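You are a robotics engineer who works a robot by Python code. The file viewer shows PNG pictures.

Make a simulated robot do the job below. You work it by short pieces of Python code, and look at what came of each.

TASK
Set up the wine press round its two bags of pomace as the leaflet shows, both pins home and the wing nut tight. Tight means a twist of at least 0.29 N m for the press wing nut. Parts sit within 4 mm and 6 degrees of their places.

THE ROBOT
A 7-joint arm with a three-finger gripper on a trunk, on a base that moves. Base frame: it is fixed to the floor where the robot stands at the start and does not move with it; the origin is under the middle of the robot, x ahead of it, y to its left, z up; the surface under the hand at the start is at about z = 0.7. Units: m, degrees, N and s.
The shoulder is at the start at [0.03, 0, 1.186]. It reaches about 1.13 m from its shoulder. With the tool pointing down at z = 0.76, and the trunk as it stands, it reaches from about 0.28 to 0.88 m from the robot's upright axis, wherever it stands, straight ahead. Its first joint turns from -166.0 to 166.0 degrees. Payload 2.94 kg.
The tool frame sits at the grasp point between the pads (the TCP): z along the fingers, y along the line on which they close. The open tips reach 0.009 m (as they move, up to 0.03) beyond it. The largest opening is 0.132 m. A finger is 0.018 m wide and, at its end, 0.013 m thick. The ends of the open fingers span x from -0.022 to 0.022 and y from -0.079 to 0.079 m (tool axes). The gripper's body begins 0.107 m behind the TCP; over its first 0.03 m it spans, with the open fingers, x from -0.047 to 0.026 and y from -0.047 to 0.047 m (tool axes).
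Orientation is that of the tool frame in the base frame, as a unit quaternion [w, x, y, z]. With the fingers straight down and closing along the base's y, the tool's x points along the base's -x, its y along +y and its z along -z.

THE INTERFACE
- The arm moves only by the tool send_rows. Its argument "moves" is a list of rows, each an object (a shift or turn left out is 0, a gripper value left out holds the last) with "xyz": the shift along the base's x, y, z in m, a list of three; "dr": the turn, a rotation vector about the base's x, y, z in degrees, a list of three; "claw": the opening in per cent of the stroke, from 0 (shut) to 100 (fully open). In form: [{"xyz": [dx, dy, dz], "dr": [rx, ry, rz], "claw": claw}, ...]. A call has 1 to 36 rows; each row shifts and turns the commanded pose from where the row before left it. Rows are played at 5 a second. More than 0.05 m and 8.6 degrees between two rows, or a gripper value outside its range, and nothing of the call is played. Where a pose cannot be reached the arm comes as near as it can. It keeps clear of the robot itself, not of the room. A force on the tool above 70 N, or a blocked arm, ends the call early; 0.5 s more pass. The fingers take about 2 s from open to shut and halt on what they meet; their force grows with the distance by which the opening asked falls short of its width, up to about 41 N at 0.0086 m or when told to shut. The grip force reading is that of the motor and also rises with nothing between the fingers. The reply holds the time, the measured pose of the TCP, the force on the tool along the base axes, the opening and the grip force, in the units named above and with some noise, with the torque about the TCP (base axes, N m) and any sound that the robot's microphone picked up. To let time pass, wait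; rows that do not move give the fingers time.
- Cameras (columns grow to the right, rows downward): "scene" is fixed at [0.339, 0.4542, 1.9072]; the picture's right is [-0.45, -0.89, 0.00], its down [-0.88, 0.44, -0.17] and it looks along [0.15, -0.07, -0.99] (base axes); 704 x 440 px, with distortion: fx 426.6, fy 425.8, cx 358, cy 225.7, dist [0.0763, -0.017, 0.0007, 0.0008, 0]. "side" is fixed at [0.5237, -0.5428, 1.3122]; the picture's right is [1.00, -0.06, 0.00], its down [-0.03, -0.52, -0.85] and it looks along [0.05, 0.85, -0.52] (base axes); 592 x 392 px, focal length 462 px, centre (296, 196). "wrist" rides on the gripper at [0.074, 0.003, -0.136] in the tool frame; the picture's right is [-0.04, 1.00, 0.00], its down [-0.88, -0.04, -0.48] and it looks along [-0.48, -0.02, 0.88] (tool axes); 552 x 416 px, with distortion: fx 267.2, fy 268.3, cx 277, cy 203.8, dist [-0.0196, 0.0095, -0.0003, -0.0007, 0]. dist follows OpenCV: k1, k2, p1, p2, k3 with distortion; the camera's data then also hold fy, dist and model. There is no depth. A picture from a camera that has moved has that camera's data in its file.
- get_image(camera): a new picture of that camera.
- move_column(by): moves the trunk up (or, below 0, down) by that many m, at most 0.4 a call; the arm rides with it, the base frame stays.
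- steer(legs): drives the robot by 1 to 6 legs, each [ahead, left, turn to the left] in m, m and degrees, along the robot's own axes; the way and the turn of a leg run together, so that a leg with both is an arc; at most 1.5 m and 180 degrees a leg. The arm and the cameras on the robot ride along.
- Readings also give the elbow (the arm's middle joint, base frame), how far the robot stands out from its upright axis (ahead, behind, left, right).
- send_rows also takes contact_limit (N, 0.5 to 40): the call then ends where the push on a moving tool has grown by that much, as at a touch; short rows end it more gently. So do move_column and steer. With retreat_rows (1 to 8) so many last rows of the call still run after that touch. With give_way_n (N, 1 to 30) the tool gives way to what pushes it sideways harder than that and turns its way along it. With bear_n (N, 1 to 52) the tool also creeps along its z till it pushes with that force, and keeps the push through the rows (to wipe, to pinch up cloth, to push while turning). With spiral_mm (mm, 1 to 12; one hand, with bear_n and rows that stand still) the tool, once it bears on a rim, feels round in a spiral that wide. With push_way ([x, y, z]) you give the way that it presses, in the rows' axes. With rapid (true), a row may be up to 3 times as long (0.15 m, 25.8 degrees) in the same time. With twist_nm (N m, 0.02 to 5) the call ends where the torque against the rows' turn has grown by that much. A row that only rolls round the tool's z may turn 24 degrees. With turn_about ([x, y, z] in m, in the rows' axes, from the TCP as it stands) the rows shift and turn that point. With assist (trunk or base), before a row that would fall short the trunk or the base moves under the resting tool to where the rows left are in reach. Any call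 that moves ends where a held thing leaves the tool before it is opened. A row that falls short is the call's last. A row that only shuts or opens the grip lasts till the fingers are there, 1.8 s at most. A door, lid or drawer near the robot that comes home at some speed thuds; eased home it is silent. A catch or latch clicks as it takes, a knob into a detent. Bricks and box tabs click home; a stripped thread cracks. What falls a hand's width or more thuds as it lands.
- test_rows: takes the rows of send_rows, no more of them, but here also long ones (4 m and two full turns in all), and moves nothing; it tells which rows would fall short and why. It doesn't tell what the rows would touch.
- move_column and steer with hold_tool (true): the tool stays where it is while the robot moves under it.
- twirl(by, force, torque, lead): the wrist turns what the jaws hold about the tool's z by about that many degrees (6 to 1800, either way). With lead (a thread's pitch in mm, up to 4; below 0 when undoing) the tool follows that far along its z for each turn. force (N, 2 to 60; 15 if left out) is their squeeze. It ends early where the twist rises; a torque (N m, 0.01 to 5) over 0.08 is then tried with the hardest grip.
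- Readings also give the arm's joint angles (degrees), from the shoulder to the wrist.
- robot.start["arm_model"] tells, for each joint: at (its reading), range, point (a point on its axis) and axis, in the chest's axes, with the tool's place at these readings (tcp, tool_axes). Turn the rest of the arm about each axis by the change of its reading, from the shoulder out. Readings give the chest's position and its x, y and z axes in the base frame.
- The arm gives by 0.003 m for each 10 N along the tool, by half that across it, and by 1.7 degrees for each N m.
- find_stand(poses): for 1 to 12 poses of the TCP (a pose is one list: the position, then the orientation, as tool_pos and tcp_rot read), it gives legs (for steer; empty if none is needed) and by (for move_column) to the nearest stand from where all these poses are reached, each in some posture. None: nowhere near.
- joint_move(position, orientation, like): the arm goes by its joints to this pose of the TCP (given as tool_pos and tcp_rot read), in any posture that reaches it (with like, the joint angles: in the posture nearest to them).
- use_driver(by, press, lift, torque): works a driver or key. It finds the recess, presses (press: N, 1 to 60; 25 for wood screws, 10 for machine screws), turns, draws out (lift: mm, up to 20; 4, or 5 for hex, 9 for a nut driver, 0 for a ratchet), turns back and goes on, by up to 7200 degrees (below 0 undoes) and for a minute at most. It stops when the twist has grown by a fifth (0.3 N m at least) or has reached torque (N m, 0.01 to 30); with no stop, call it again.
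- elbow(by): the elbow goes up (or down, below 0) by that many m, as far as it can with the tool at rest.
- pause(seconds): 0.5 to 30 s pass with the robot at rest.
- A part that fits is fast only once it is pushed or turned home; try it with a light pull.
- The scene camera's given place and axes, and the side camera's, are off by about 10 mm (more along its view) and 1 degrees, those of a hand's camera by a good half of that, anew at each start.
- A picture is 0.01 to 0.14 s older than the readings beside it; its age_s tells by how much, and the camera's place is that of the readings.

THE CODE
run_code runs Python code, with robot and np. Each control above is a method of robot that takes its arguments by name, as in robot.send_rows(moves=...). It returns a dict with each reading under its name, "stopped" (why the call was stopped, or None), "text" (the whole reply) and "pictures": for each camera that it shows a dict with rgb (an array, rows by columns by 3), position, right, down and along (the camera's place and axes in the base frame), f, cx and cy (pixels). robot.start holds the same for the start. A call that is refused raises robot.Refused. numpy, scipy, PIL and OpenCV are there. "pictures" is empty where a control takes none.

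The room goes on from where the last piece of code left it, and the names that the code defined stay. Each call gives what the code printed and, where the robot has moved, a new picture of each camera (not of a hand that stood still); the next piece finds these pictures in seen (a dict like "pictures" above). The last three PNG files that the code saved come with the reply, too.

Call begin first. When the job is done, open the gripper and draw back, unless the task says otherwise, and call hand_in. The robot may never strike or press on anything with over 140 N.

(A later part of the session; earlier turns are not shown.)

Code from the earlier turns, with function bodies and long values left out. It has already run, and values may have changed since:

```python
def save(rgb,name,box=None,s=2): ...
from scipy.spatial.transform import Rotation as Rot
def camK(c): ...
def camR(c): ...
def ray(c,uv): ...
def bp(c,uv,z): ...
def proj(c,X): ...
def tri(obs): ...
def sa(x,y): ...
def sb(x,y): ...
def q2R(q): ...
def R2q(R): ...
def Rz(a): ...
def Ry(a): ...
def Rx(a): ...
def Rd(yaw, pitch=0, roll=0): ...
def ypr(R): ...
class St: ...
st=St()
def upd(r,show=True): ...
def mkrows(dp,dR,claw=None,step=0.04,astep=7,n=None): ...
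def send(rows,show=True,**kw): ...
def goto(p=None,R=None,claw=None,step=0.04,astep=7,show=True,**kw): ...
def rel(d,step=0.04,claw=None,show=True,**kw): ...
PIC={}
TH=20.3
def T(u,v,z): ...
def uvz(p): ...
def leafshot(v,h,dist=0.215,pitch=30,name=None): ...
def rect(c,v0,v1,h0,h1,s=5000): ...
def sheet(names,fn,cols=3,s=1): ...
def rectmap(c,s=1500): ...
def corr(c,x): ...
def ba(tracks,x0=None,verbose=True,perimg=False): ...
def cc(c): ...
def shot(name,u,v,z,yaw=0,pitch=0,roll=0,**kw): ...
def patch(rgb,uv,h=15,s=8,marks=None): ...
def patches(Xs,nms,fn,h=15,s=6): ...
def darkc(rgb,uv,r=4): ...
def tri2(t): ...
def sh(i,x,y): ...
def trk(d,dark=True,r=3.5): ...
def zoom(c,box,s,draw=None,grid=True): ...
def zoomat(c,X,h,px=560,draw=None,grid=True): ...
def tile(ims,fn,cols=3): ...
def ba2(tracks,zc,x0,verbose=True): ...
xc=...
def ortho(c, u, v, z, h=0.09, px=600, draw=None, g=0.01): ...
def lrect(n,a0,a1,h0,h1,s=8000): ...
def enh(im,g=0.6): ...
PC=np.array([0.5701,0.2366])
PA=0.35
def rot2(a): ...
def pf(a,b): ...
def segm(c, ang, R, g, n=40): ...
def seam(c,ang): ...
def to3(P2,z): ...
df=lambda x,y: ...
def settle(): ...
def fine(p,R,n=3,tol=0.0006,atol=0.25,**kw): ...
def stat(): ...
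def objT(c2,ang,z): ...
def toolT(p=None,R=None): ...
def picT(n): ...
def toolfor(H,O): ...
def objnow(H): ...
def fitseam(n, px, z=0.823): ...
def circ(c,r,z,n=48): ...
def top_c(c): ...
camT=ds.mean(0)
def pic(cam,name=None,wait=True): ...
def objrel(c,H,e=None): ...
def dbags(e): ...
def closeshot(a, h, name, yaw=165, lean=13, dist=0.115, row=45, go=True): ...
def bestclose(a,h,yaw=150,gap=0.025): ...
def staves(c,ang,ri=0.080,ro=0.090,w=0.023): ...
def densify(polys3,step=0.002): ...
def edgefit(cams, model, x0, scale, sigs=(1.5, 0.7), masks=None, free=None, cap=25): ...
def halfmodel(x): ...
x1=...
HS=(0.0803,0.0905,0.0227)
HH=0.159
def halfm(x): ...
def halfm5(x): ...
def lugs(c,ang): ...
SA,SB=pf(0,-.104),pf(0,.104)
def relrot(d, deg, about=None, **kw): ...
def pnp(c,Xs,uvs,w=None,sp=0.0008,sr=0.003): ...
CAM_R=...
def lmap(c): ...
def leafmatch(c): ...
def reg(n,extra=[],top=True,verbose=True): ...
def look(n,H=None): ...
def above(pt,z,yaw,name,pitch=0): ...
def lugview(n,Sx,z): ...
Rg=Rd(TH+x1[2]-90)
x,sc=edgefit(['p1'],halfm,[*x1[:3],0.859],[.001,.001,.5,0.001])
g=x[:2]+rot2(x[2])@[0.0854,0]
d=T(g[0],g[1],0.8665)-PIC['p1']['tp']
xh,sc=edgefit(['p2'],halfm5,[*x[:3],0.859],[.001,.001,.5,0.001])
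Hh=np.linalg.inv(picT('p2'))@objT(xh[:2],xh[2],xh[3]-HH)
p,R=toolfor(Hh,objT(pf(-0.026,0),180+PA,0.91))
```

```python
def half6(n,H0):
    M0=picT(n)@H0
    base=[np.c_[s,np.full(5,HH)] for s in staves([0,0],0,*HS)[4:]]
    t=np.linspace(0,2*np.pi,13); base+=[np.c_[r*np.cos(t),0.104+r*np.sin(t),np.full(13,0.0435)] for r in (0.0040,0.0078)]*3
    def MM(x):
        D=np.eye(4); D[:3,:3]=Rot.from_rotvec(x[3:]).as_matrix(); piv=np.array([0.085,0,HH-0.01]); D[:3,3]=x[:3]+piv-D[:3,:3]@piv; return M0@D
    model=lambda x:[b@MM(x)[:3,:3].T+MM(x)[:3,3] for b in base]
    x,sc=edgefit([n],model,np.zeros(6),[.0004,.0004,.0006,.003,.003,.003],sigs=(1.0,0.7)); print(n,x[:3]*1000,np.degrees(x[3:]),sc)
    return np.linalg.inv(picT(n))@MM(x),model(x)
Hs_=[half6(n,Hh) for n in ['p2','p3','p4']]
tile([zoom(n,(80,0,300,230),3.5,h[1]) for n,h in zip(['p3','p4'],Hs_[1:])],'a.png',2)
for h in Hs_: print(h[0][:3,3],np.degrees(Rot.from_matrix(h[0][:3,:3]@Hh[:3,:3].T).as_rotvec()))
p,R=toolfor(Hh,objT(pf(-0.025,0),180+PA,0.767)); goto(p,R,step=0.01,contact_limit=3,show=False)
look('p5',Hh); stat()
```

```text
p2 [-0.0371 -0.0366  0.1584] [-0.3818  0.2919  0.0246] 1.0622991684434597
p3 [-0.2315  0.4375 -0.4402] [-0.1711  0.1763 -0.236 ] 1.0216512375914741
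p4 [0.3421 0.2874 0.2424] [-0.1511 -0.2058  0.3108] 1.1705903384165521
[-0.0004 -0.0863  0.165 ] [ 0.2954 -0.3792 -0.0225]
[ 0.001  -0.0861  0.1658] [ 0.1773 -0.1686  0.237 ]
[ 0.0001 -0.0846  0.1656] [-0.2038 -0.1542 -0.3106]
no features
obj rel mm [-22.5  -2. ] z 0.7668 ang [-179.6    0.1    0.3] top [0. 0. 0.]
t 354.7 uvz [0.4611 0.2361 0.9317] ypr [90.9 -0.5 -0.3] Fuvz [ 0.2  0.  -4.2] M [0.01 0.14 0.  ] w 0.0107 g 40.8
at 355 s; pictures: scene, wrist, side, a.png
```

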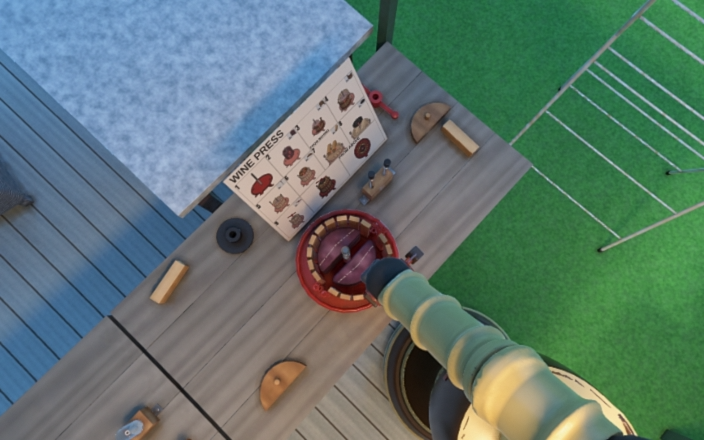

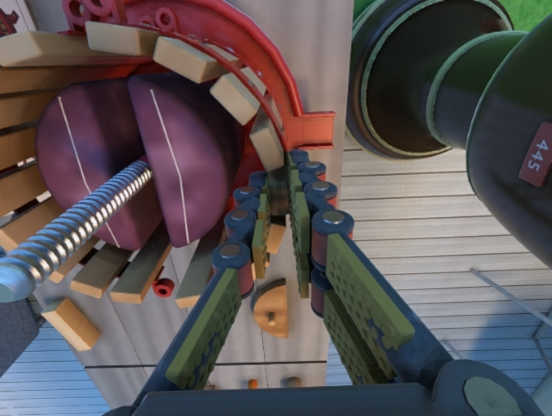

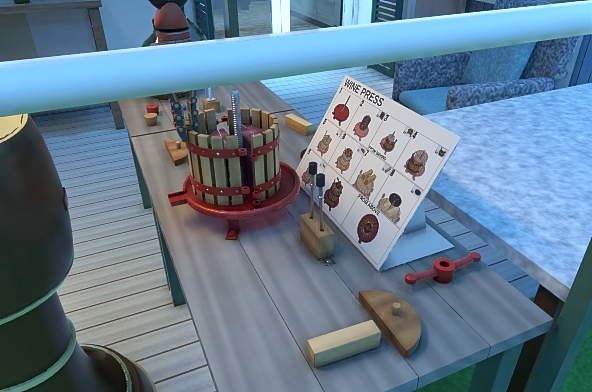

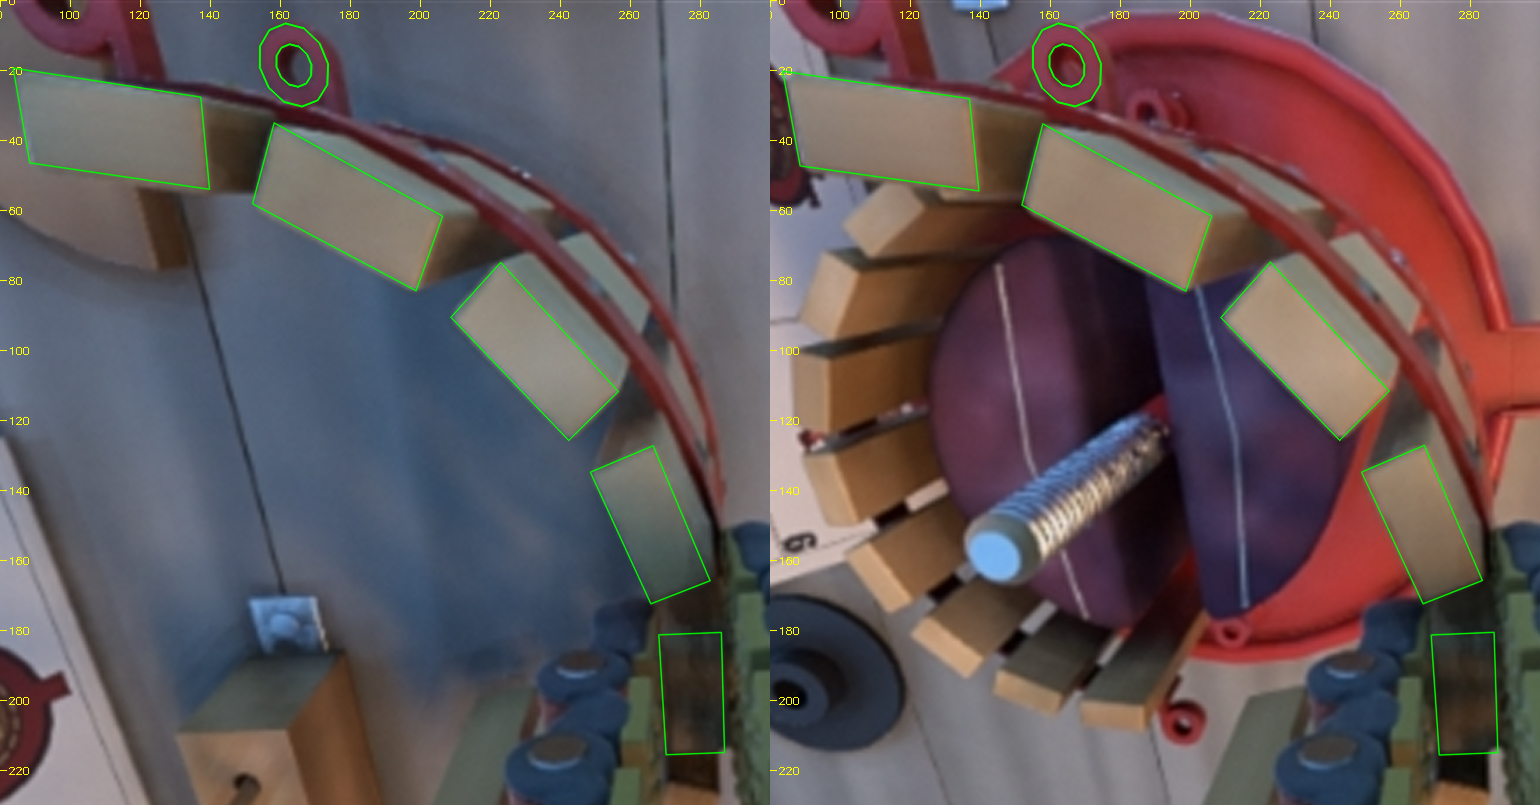

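```python
# landmarks: rear half and bag seams from the registered pictures
for n in ['h6','h7']: reg(n)
xr,sc=edgefit(['o1','o2','p4'],halfm,[*PC,PA,0.919],[.0005,.0005,.3,0.001]); print('rear',(xr[:2]-PC)*1000,xr[2:],sc)
def seamm(x,z=None):
    s=seam(x[:2],x[2]); n=rot2(x[2])@[0.0009,0]; return [to3(s+n,x[3]),to3(s-n,x[3])]
xb1,sc=edgefit(['h7','o1','o2','n11','n5'],seamm,[*(PC+[-.001,0]),180+PA,0.883],[.0005,.0005,.3,0.001],sigs=(1.0,0.6)); print('front bag',(xb1[:2]-PC)*1000,xb1[2:],sc)
xb2,sc=edgefit(['h7','o1','o2','n11','n5'],seamm,[*(PC+[.001,0]),PA,0.883],[.0005,.0005,.3,0.001],sigs=(1.0,0.6)); print('rear bag',(xb2[:2]-PC)*1000,xb2[2:],sc)
r=send(mkrows(T(0,0.001,-0.012),np.eye(3),step=0.001),contact_limit=2.5,show=False); print(r['stopped']); c=pic('wrist','p6'); stat(); objrel(c,Hh,np.zeros(3))
d=pic('side','p6d',False)
tile([zoom('p6d',(215,130,285,210),11),zoom('p6',(0,0,280,320),2.75,halfm(xr)+seamm(xb1)+seamm(xb2)+[circ(PC,0.0057,0.9926)])],'a.png',2)
```

```text
reg h6 leaf 26 rms 0.06 other [] shift [0.  0.1 0.3] rot [-0.08 -0.03 -0.03]
reg h7 leaf 84 rms 0.14 other [] shift [-0.2 -0.1  0.6] rot [-0.1  -0.04  0.11]
rear [-0.2037  0.3127] [0.5806 0.9186] 1.6434808556750717
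front bag [-0.6408 -0.5159] [180.086    0.8847] 2.016241697761286
rear bag [0.8029 1.2287] [0.1489 0.8848] 1.9416248158134544
stopped in row 9: the force on the tool changed by as much as was asked; the commanded pose now lies on the row's line, as far along as the tool got
t 357.4 uvz [0.4599 0.236  0.9262] ypr [90.8 -0.5 -0.3] Fuvz [-0.2  0.  -4. ] M [-0.    0.08 -0.02] w 0.0107 g 41.0  
obj rel mm [-24.1  -1.9] z 0.761 ang [-179.7    0.1    0.3] top [0. 0. 0.]
at 357 s; pictures: scene, wrist, side, a.png
```

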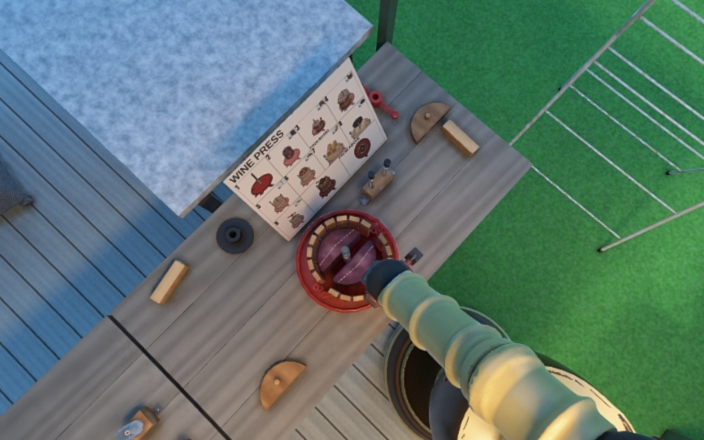

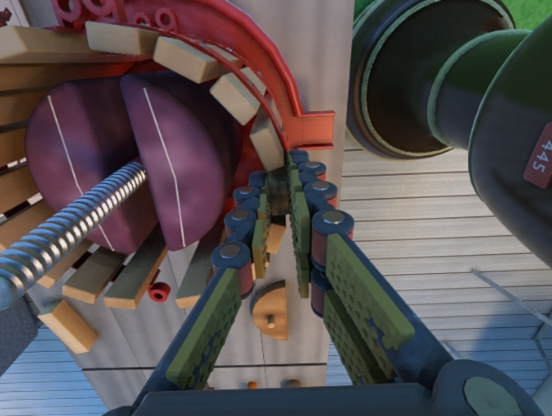

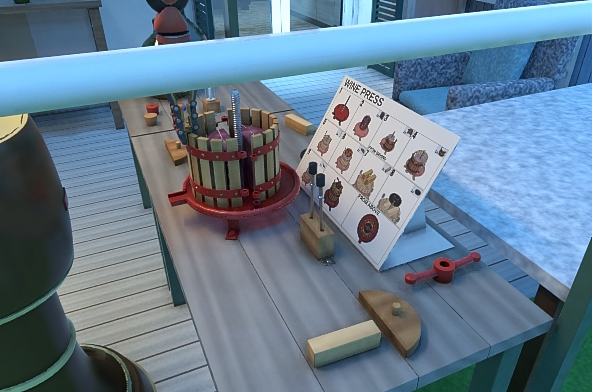

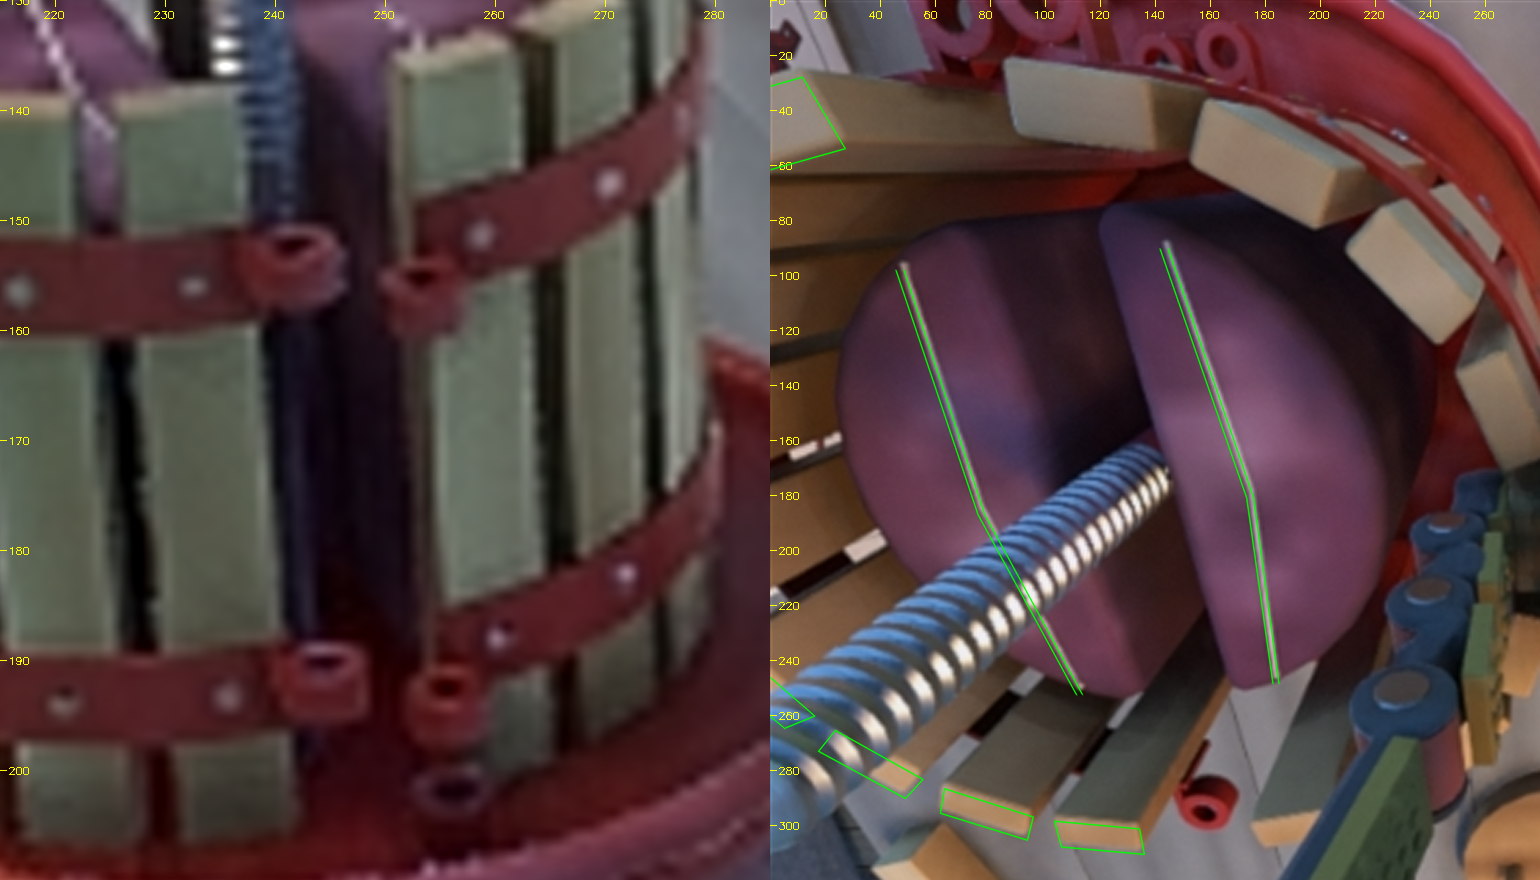

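```python
def regm(n,polys,verbose=True):
    c=PIC[n]; C=cc(n)['position']
    def model(x): R=Rot.from_rotvec(x[3:]).as_matrix(); return [(L-C)@R.T+C+x[:3] for L in polys]
    x,sc=edgefit([n],model,np.zeros(6),[.0005,.0005,.0005,0,0,.002],sigs=(1.5,0.7))
    R=Rot.from_rotvec(x[3:]).as_matrix().T; o=dict(c)
    o['position']=R@(np.array(c['position'])-C-x[:3])+C
    for k in ('right','down','along'): o[k]=R@c[k]
    o['tR']=R@c['tR']; o['tp']=o['position']-o['tR']@camT; PIC[n]=o
    if verbose: print('regm',n,(-uvz(x[:3])*1000).round(1),-np.degrees(x[5]).round(2),round(sc,2))
    return o
STAT=seamm(xb1)+seamm(xb2)+halfm(xr)[7:]+halfm(xr)[:1]
o=regm('p6',STAT); d=objrel(o,Hh,np.zeros(3))
rel(T(0.0,(0.2-d[1])/1000,0),step=0.001,contact_limit=2,show=False)
rel(T(0.006,0,-0.0005),step=0.001,contact_limit=2,show=False); pic('wrist','p7'); stat()
o=regm('p7',STAT); d=objrel(o,Hh,np.zeros(3)); pic('side','p7d',False)
tile([zoom('p7d',(215,130,285,210),11),zoom('p7',(0,0,280,320),2.75,halfm(xr)+seamm(xb1)+seamm(xb2)+[circ(PC,0.0057,0.9926)])],'a.png',2)
```

```text
regm p6 [-1.4  1.5  0.9] -0.16 1.17
obj rel mm [-25.3  -0.6] z 0.7618 ang [-179.9    0.1    0.3] top [0. 0. 0.]
t 359.9 uvz [0.4611 0.2357 0.927 ] ypr [90.8 -0.5 -0.3] Fuvz [-0.3 -0.1 -4.5] M [-0.    0.11  0.01] w 0.0107 g 41.5  
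regm p7 [ 0.   0.6 -0.3] 0.16 1.74
obj rel mm [-22.6  -0.5] z 0.761 ang [-179.6    0.1    0.3] top [0. 0. 0.]
at 360 s; pictures: scene, wrist, side, a.png
```

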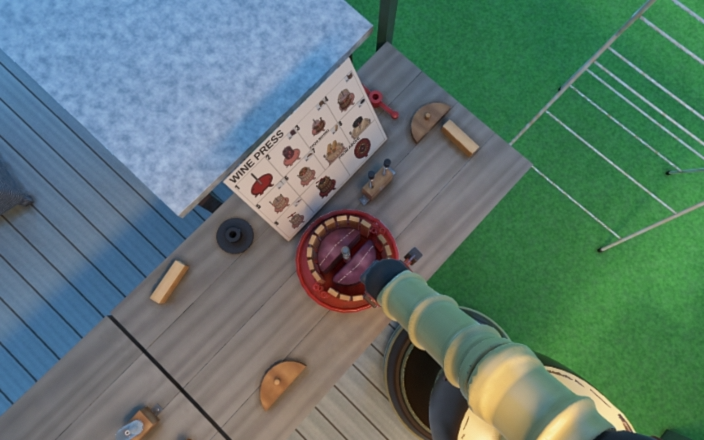

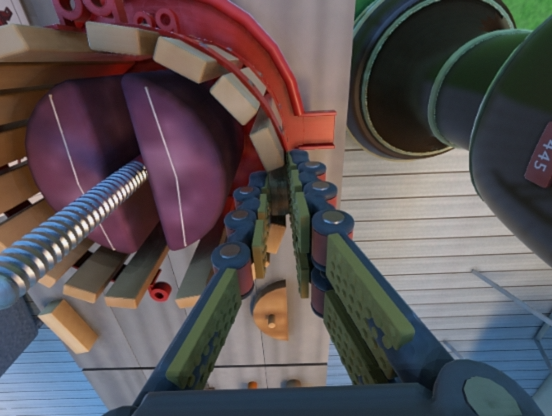

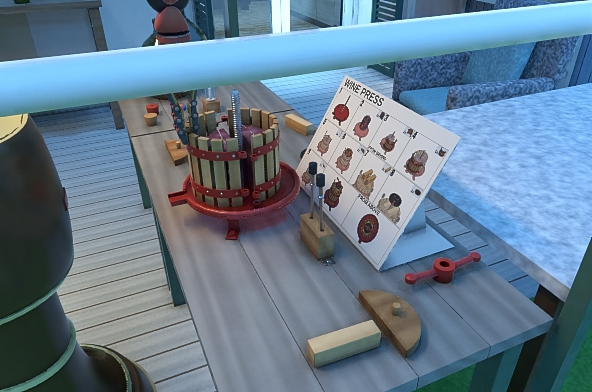

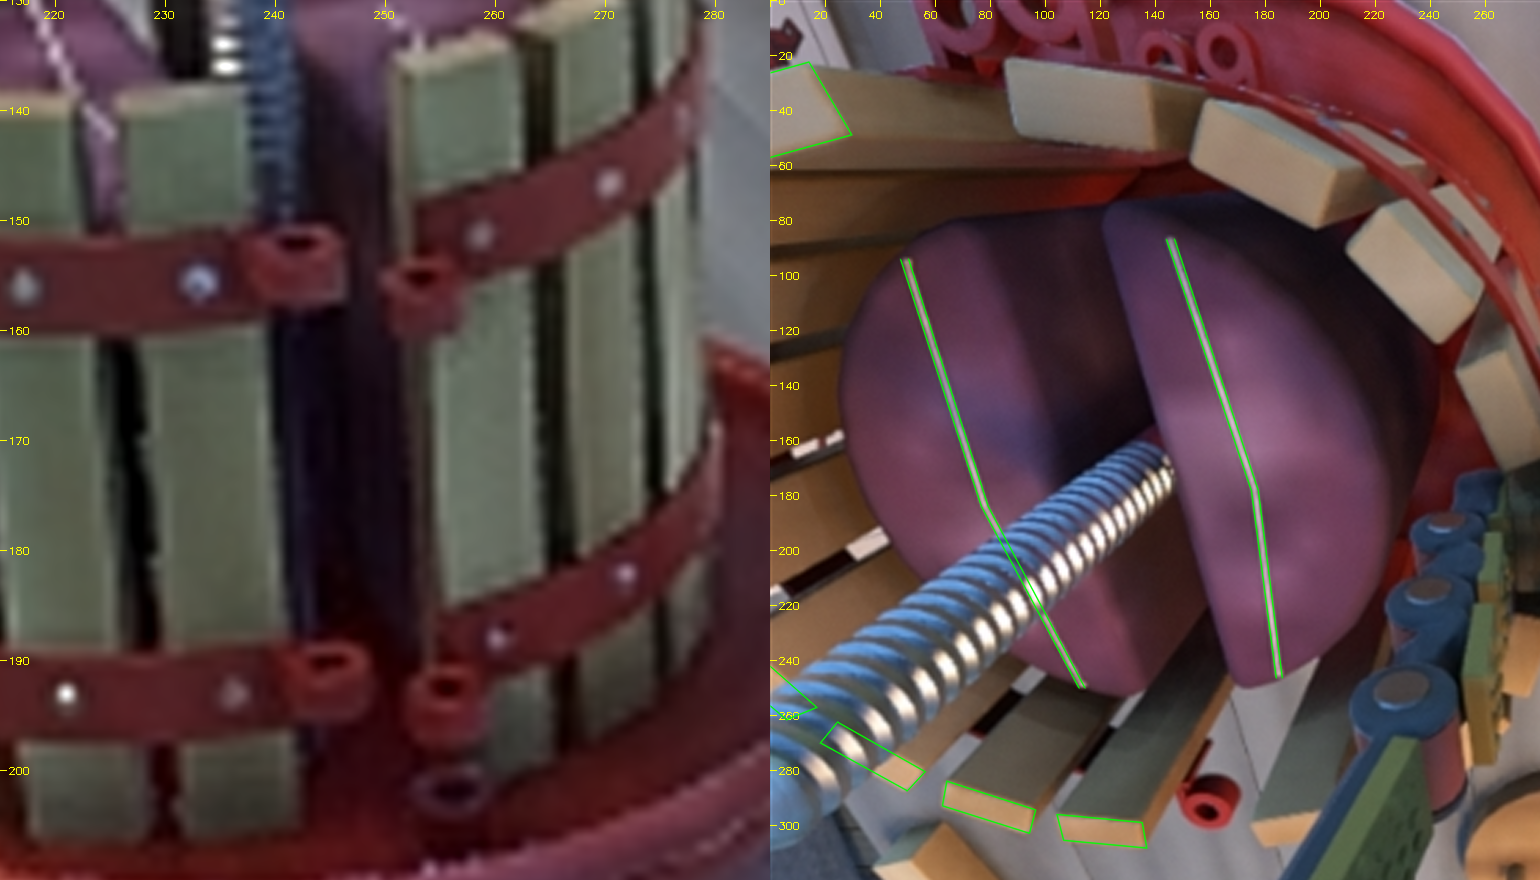

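```python
def send(rows,show=False,**kw):
    for i in range(0,len(rows),36):
        r=robot.send_rows(moves=rows[i:i+36],**kw); upd(r,False)
        if r['stopped']: print('STOP:',r['stopped'][:110],'| F',uvz(r['ft_force']).round(1)); break
    extra=[k for k in r if k not in robot.start and k not in ('mean force',"joints allow a turn about the tool's z of")]
    if extra: print({k:r[k] for k in extra})
    return r
rel(T(0.004,0.0005,-0.0008),step=0.001); settle(); stat()
rel(T(0.005,0,0),step=0.001,contact_limit=5); pic('wrist','p8'); stat()
o=regm('p8',STAT); d=objrel(o,Hh,np.zeros(3)); pic('side','p8d',False)
tile([zoom('p8d',(215,130,285,210),11),zoom('p8',(0,0,280,320),2.75,halfm(xr)+seamm(xb1)+seamm(xb2)+[circ(PC,0.0057,0.9926)])],'a.png',2)
```

```text
t 362.5 uvz [0.465  0.2374 0.9259] ypr [90.9 -0.4 -0.4] Fuvz [-0.3 -0.4 -2.6] M [0.11 0.08 0.02] w 0.0107 g 40.9  
t 364.3 uvz [0.4686 0.236  0.9265] ypr [90.9 -0.5 -0.3] Fuvz [-0.1 -0.  -4. ] M [ 0.01  0.15 -0.02] w 0.0107 g 40.9  
regm p8 [ 0.7  0.6 -0.4] 0.2 1.76
obj rel mm [-14.6  -0. ] z 0.7608 ang [-179.4    0.1    0.3] top [0. 0. 0.]
at 364 s; pictures: scene, wrist, side, a.png
```

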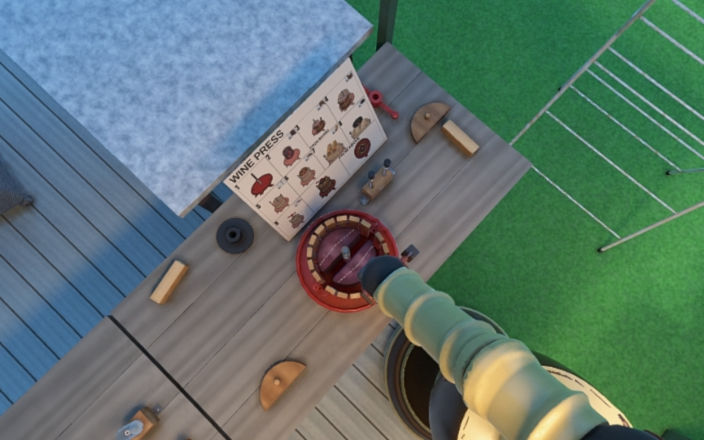

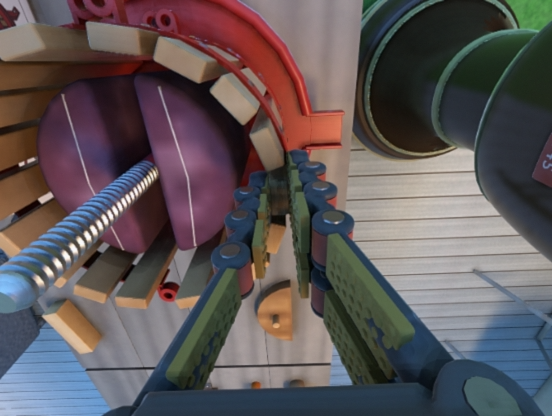

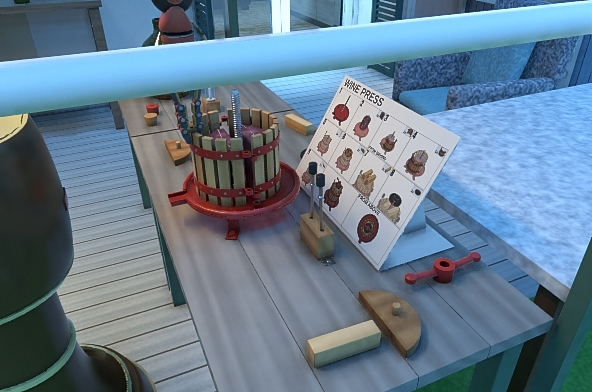

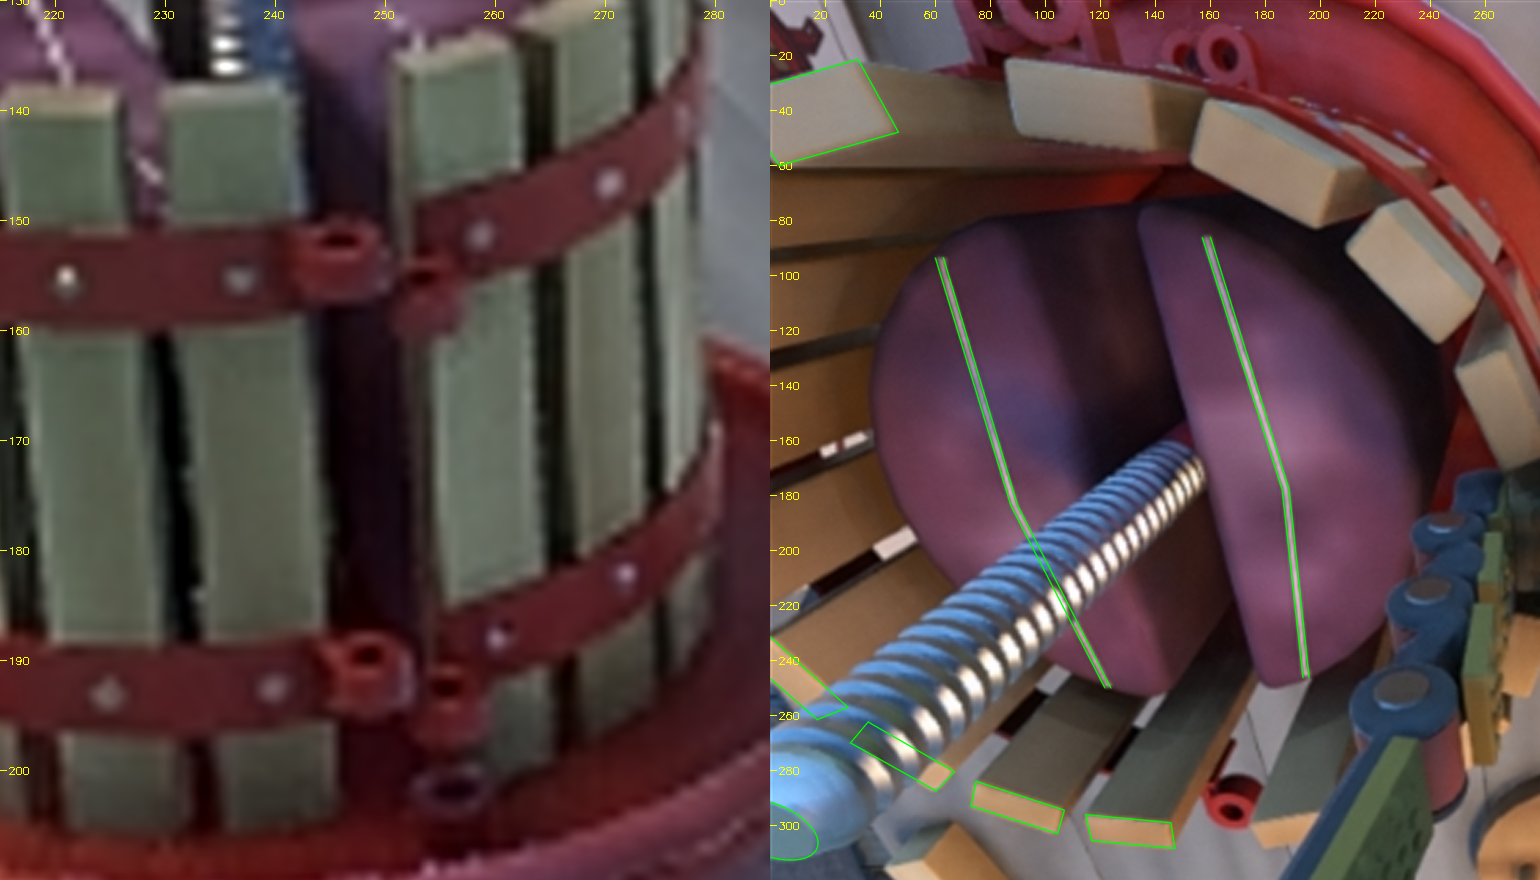

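```python
rel(T(0.005,0,-0.0007),step=0.001,contact_limit=5); pic('wrist','p9'); stat()
o=regm('p9',seamm(xb1)+seamm(xb2)+[circ(PC,0.0057,0.9926)]); d=objrel(o,Hh,np.zeros(3)); pic('side','p9d',False)
tile([zoom('p9d',(215,130,285,210),11),zoom('p9',(0,0,280,320),2.75,halfm(xr)+seamm(xb1)+seamm(xb2)+[circ(PC,0.0057,0.9926)])],'a.png',2)
```

```text
t 366.3 uvz [0.4749 0.237  0.9249] ypr [90.9 -0.6 -0.5] Fuvz [-0.5 -0.3 -2. ] M [-0.16  0.05  0.03] w 0.0107 g 40.4  
regm p9 [0.4 1.2 0.1] -0.04 1.75
obj rel mm [-8.4  0.1] z 0.7604 ang [-179.7    0.3    0.5] top [0. 0. 0.]
at 366 s; pictures: scene, wrist, side, a.png
```

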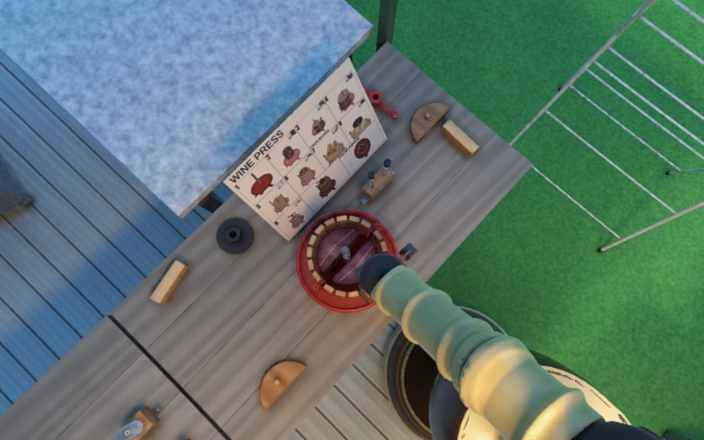

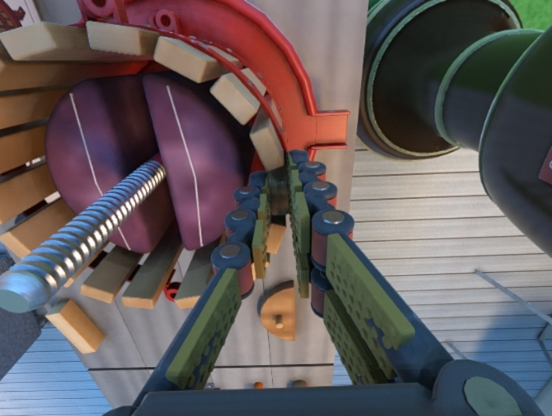

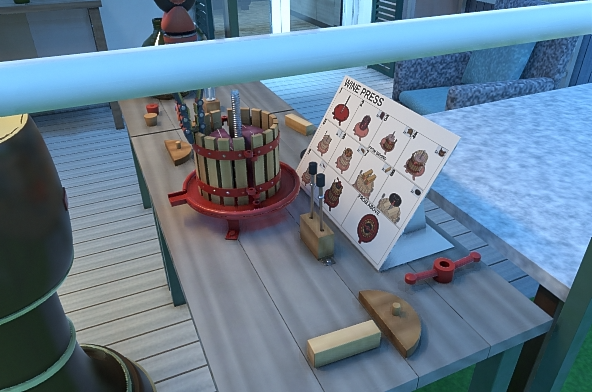

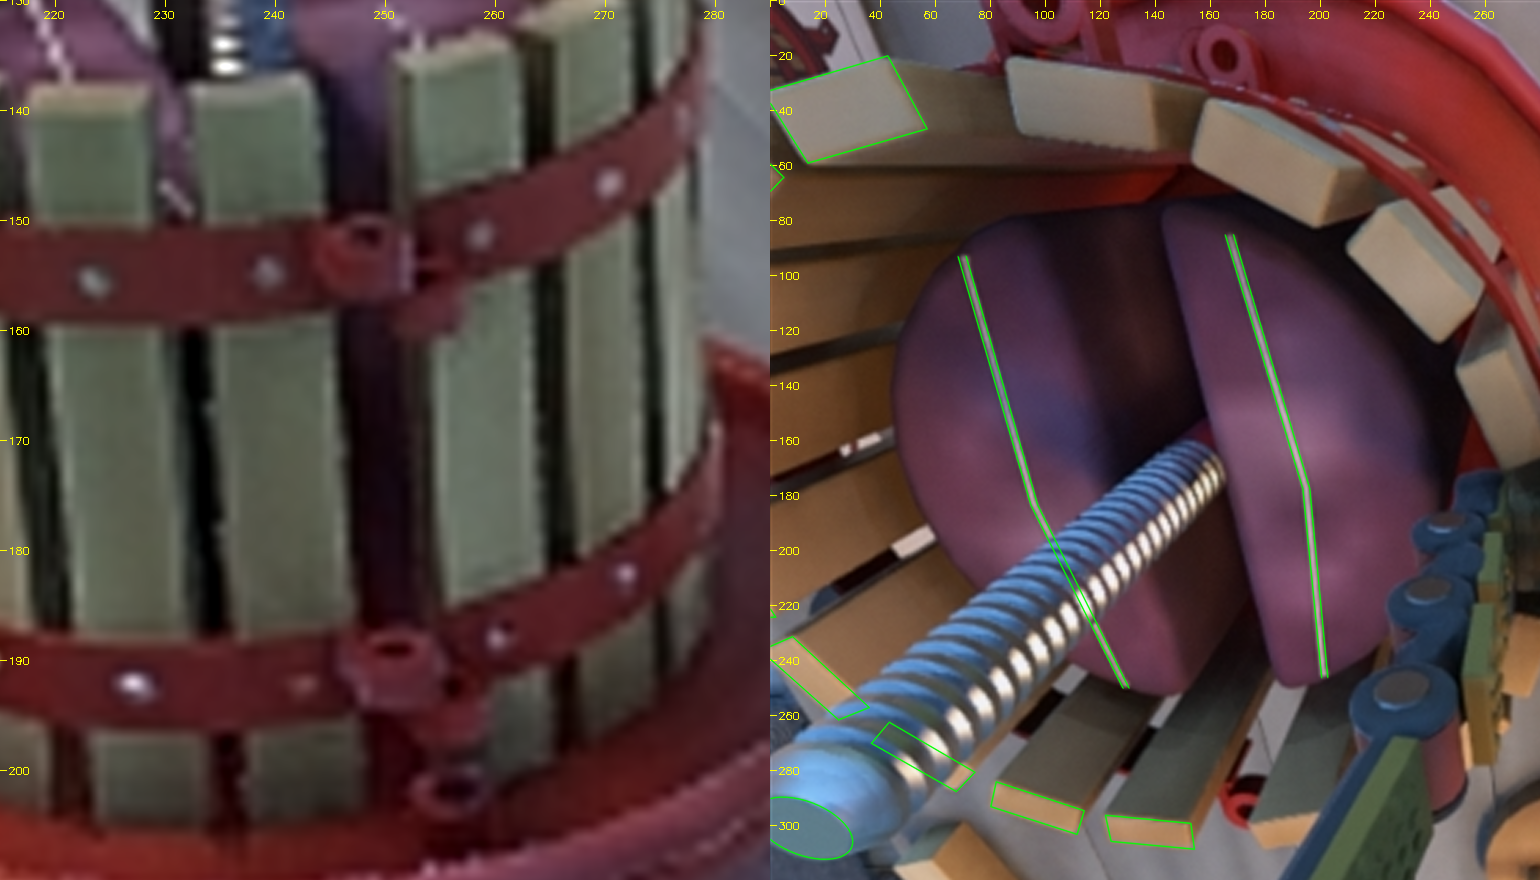

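```python
STAT=seamm(xb1)+seamm(xb2)+[circ(PC,0.0057,0.9926)]
rel(T(0.006,0,0),step=0.001,contact_limit=5); pic('wrist','p10'); stat()
o=regm('p10',STAT); d=objrel(o,Hh,np.zeros(3))
rel(T(-d[0]/1000,0,0),step=0.001,contact_limit=5); pic('wrist','p11'); stat()
o=regm('p11',STAT); d=objrel(o,Hh,np.zeros(3)); pic('side','p11d',False)
tile([zoom('p11d',(215,130,285,210),11),zoom('p11',(0,0,280,320),2.75,halfm(xr)+seamm(xb1)+seamm(xb2)+[circ(PC,0.0057,0.9926),circ(SA,0.0078,0.8035)])],'a.png',2)
```

```text
t 368.4 uvz [0.4821 0.2373 0.9258] ypr [90.7 -0.4 -0.6] Fuvz [-0.2 -0.  -1.7] M [-0.19  0.03 -0.05] w 0.0107 g 40.7  
regm p10 [ 0.3  1.2 -0.5] 0.11 1.69
obj rel mm [-2.1  1.1] z 0.7603 ang [-179.7    0.4    0.3] top [0. 0. 0.]
t 369.7 uvz [0.4824 0.2366 0.9255] ypr [90.9 -0.4 -0.6] Fuvz [-0.1 -0.2 -1.9] M [ 0.09 -0.03  0.05] w 0.0107 g 41.4  
regm p11 [ 0.1  1.7 -0.9] 0.02 1.73
obj rel mm [-0.9  1.1] z 0.7603 ang [-179.6    0.4    0.3] top [0. 0. 0.]
at 370 s; pictures: scene, wrist, side, a.png
```

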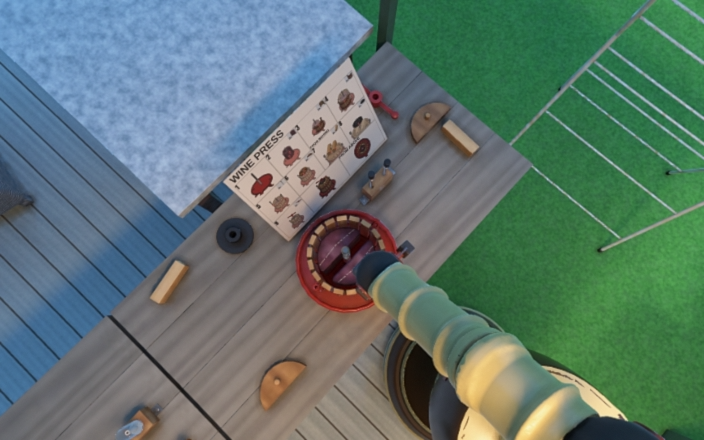

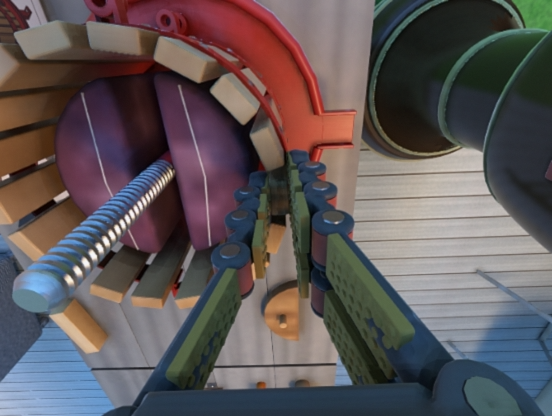

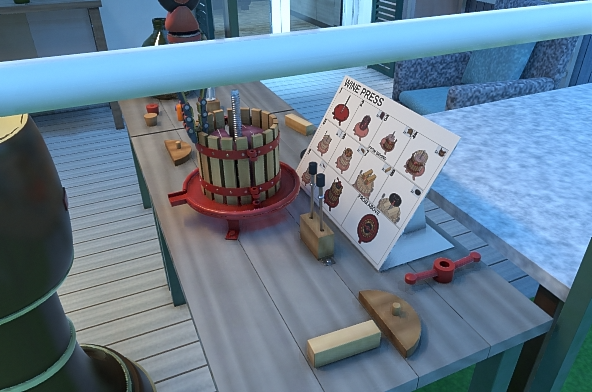

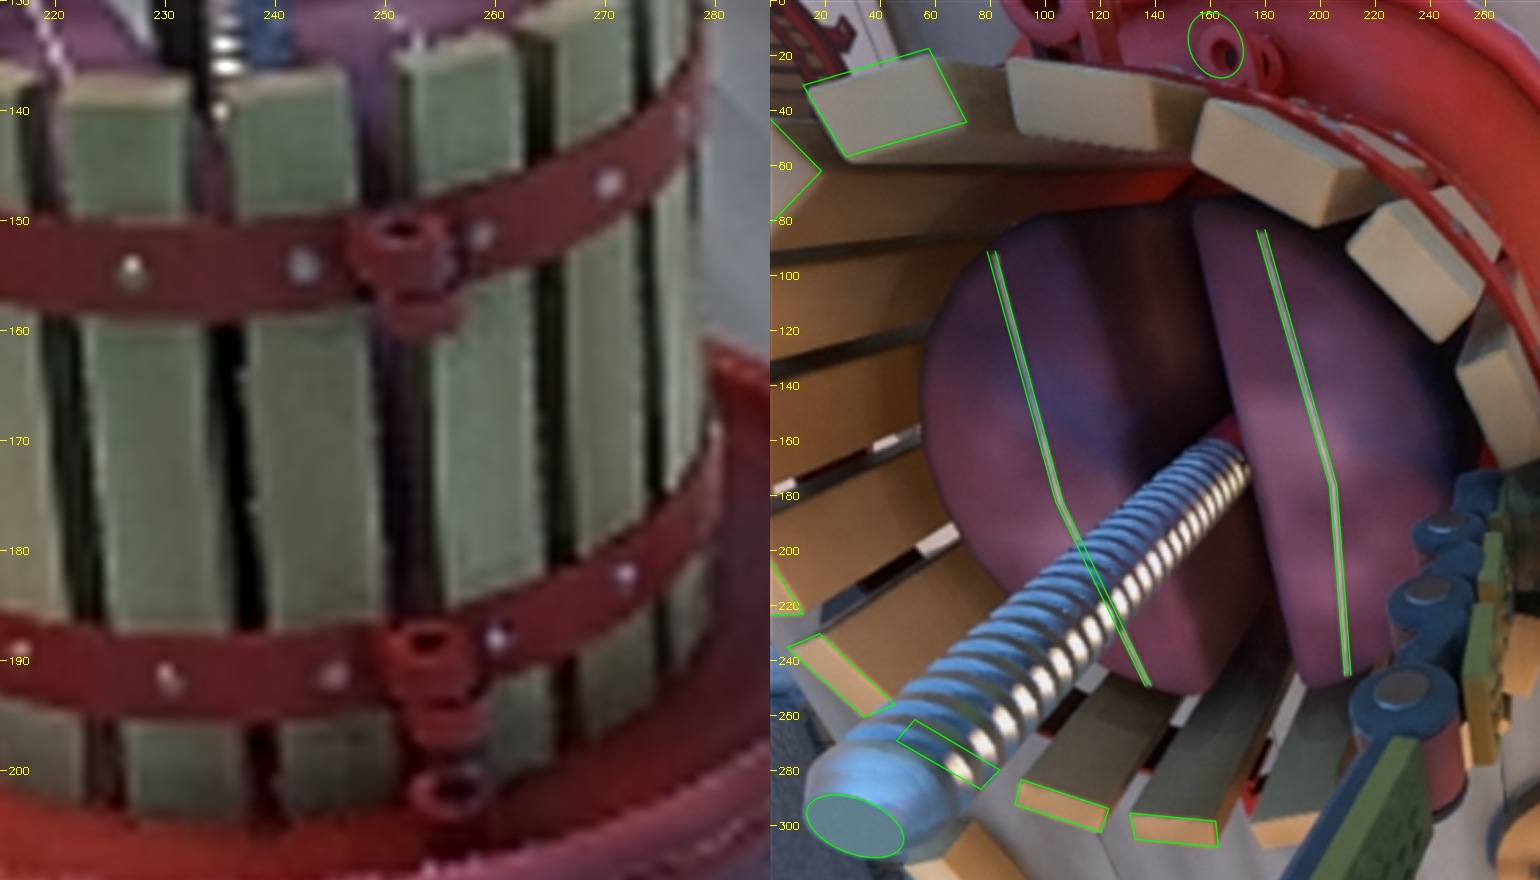

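```python
rel(T(0.0013,-0.0007,0),step=0.0007); pic('wrist','p12'); stat()
o=regm('p12',STAT); d=objrel(o,Hh,np.zeros(3)); pic('side','p12d',False)
tile([zoom('p12d',(215,130,285,210),11),zoom('p12',(130,0,200,70),11,[circ(SA,0.0078,0.8035),circ(SA,0.004,0.8035),circ(SA,0.0083,0.768)])],'a.png',2)
```

```text
t 370.9 uvz [0.4823 0.2351 0.9256] ypr [90.9 -0.4 -0.6] Fuvz [-0.2 -0.3 -1.8] M [-0.22  0.08 -0.08] w 0.0107 g 40.6  
regm p12 [ 1.   2.  -0.9] 0.12 1.72
obj rel mm [0.7 0.7] z 0.7603 ang [-179.5    0.4    0.3] top [0. 0. 0.]
at 371 s; pictures: scene, wrist, side, a.png
```

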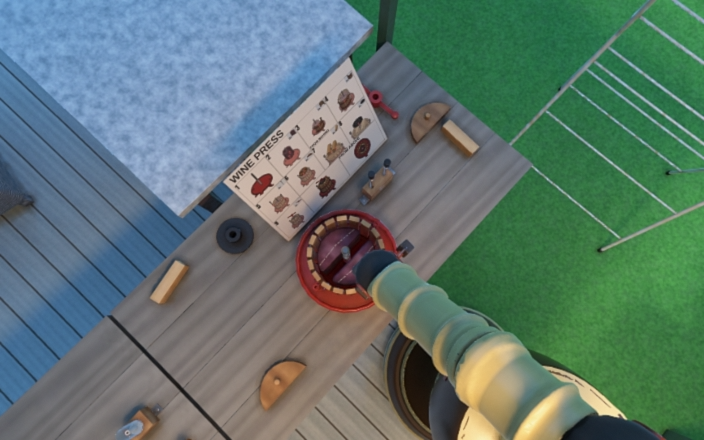

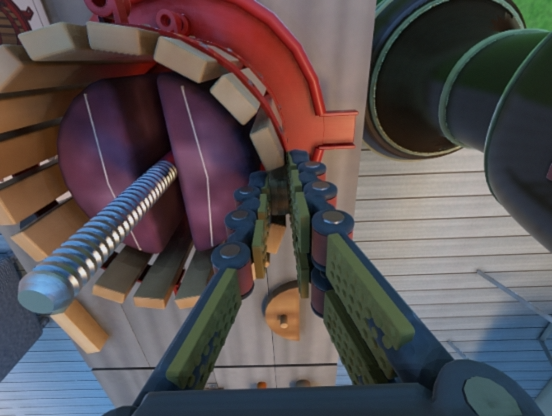

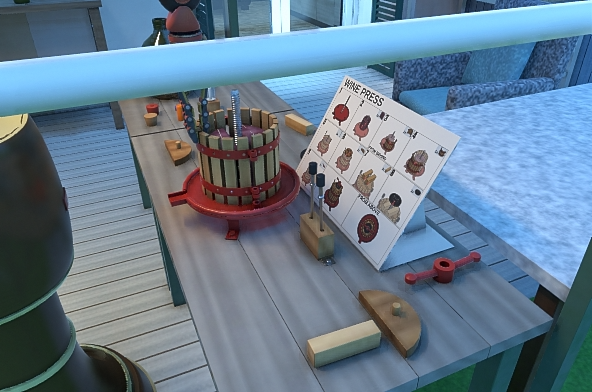

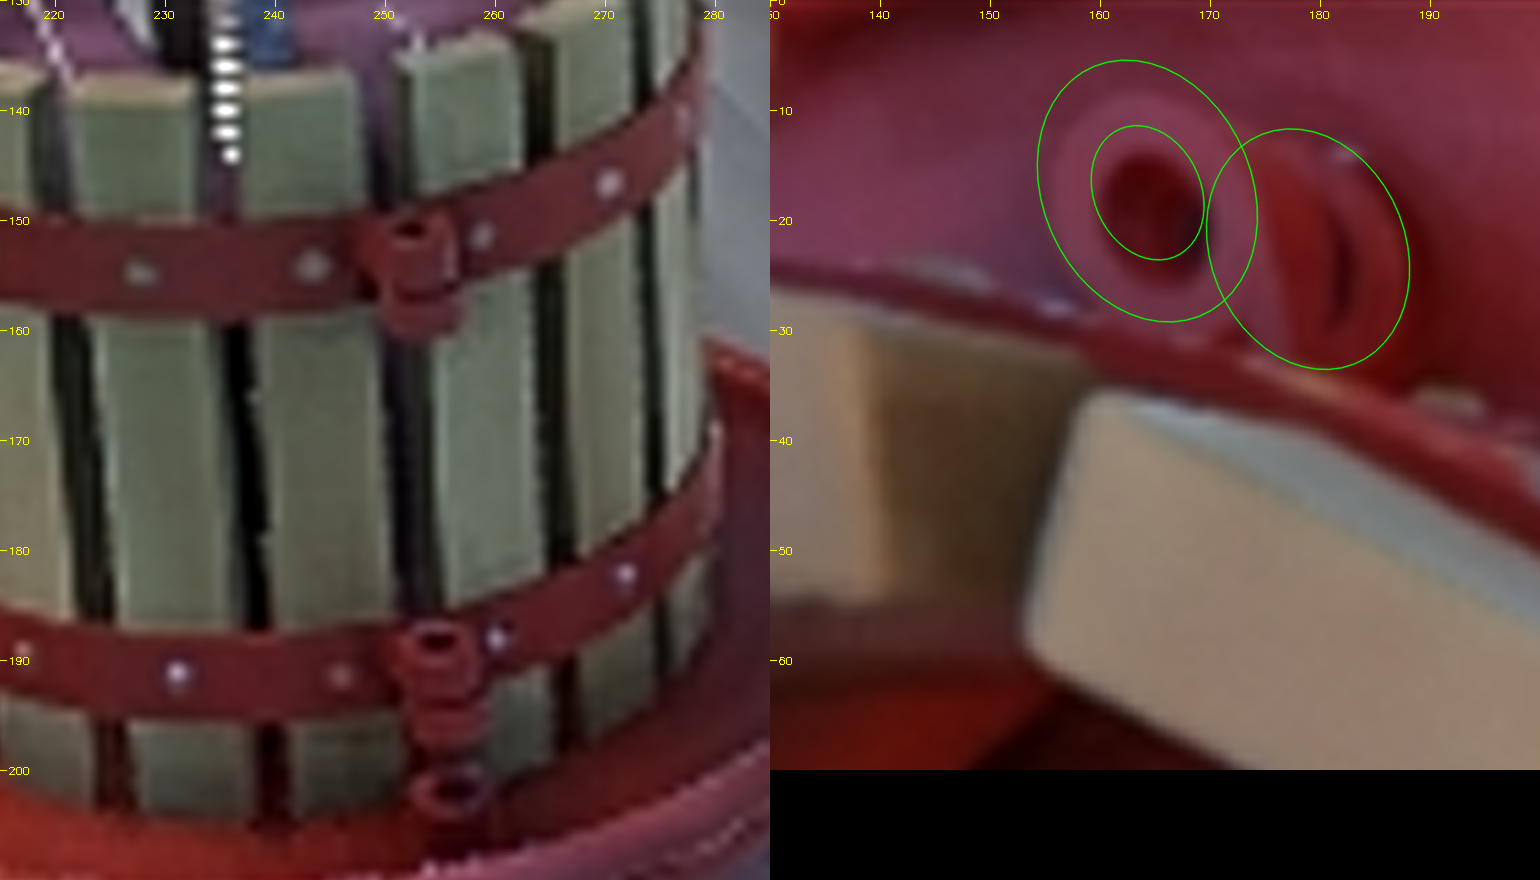

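```python
rel(T(0,-0.0008,-0.0003),step=0.0005); pic('wrist','p13'); stat()
o=regm('p13',STAT); d=objrel(o,Hh,np.zeros(3))
send([{'claw':11}]); send([{'claw':20}]); settle(); stat()
rel([0,0,0.04],step=0.01,contact_limit=3); rel([0,0,0.09],claw=60)
goto(T(0.50,0.20,1.06),Rd(TH+30))
above(SA,1.04,0,'o3'); above(SB,1.04,0,'o4')
tile([lugview('o4',SB,0.893),lugview('o3',SA,0.893)],'a.png',2)
xf,sc=edgefit(['o3','o4'],halfm,[*PC,180+PA,0.919],[.0005,.0005,.3,0.001]); print('front',(xf[:2]-PC)*1000,xf[2:],sc)
xr,sc=edgefit(['o3','o4'],halfm,[*PC,PA,0.919],[.0005,.0005,.3,0.001]); print('rear',(xr[:2]-PC)*1000,xr[2:],sc)
```

```text
t 371.9 uvz [0.4822 0.2351 0.9256] ypr [90.9 -0.4 -0.6] Fuvz [ 0.1  0.3 -1.8] M [-0.06  0.04 -0.02] w 0.0107 g 40.5  
regm p13 [ 1.   2.  -0.8] 0.11 1.76
obj rel mm [0.6 0.7] z 0.7603 ang [-179.5    0.4    0.3] top [0. 0. 0.]
t 374.1 uvz [0.4824 0.2359 0.9248] ypr [90.9 -0.2 -0.4] Fuvz [-0.1 -0.2 -0.2] M [-0.01  0.    0.  ] w 0.0265 g 0.0  
reg o3 leaf 64 rms 0.06 other [] shift [-0.2  0.1 -0.1] rot [ 0.14 -0.02 -0.01]
cam off [3. 0.]
reg o4 leaf 80 rms 0.29 other [[-0.0, -0.1]] shift [-0.9  0.1  0. ] rot [-0.04  0.01  0.01]
cam off [-3.3 -0.1]
front [-1.2125  0.31  ] [180.8726   0.9183] 0.5111946934663899
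rear [-0.2185  0.3137] [0.5883 0.9186] 1.8567189154797314
at 385 s; pictures: scene, wrist, side, a.png
```

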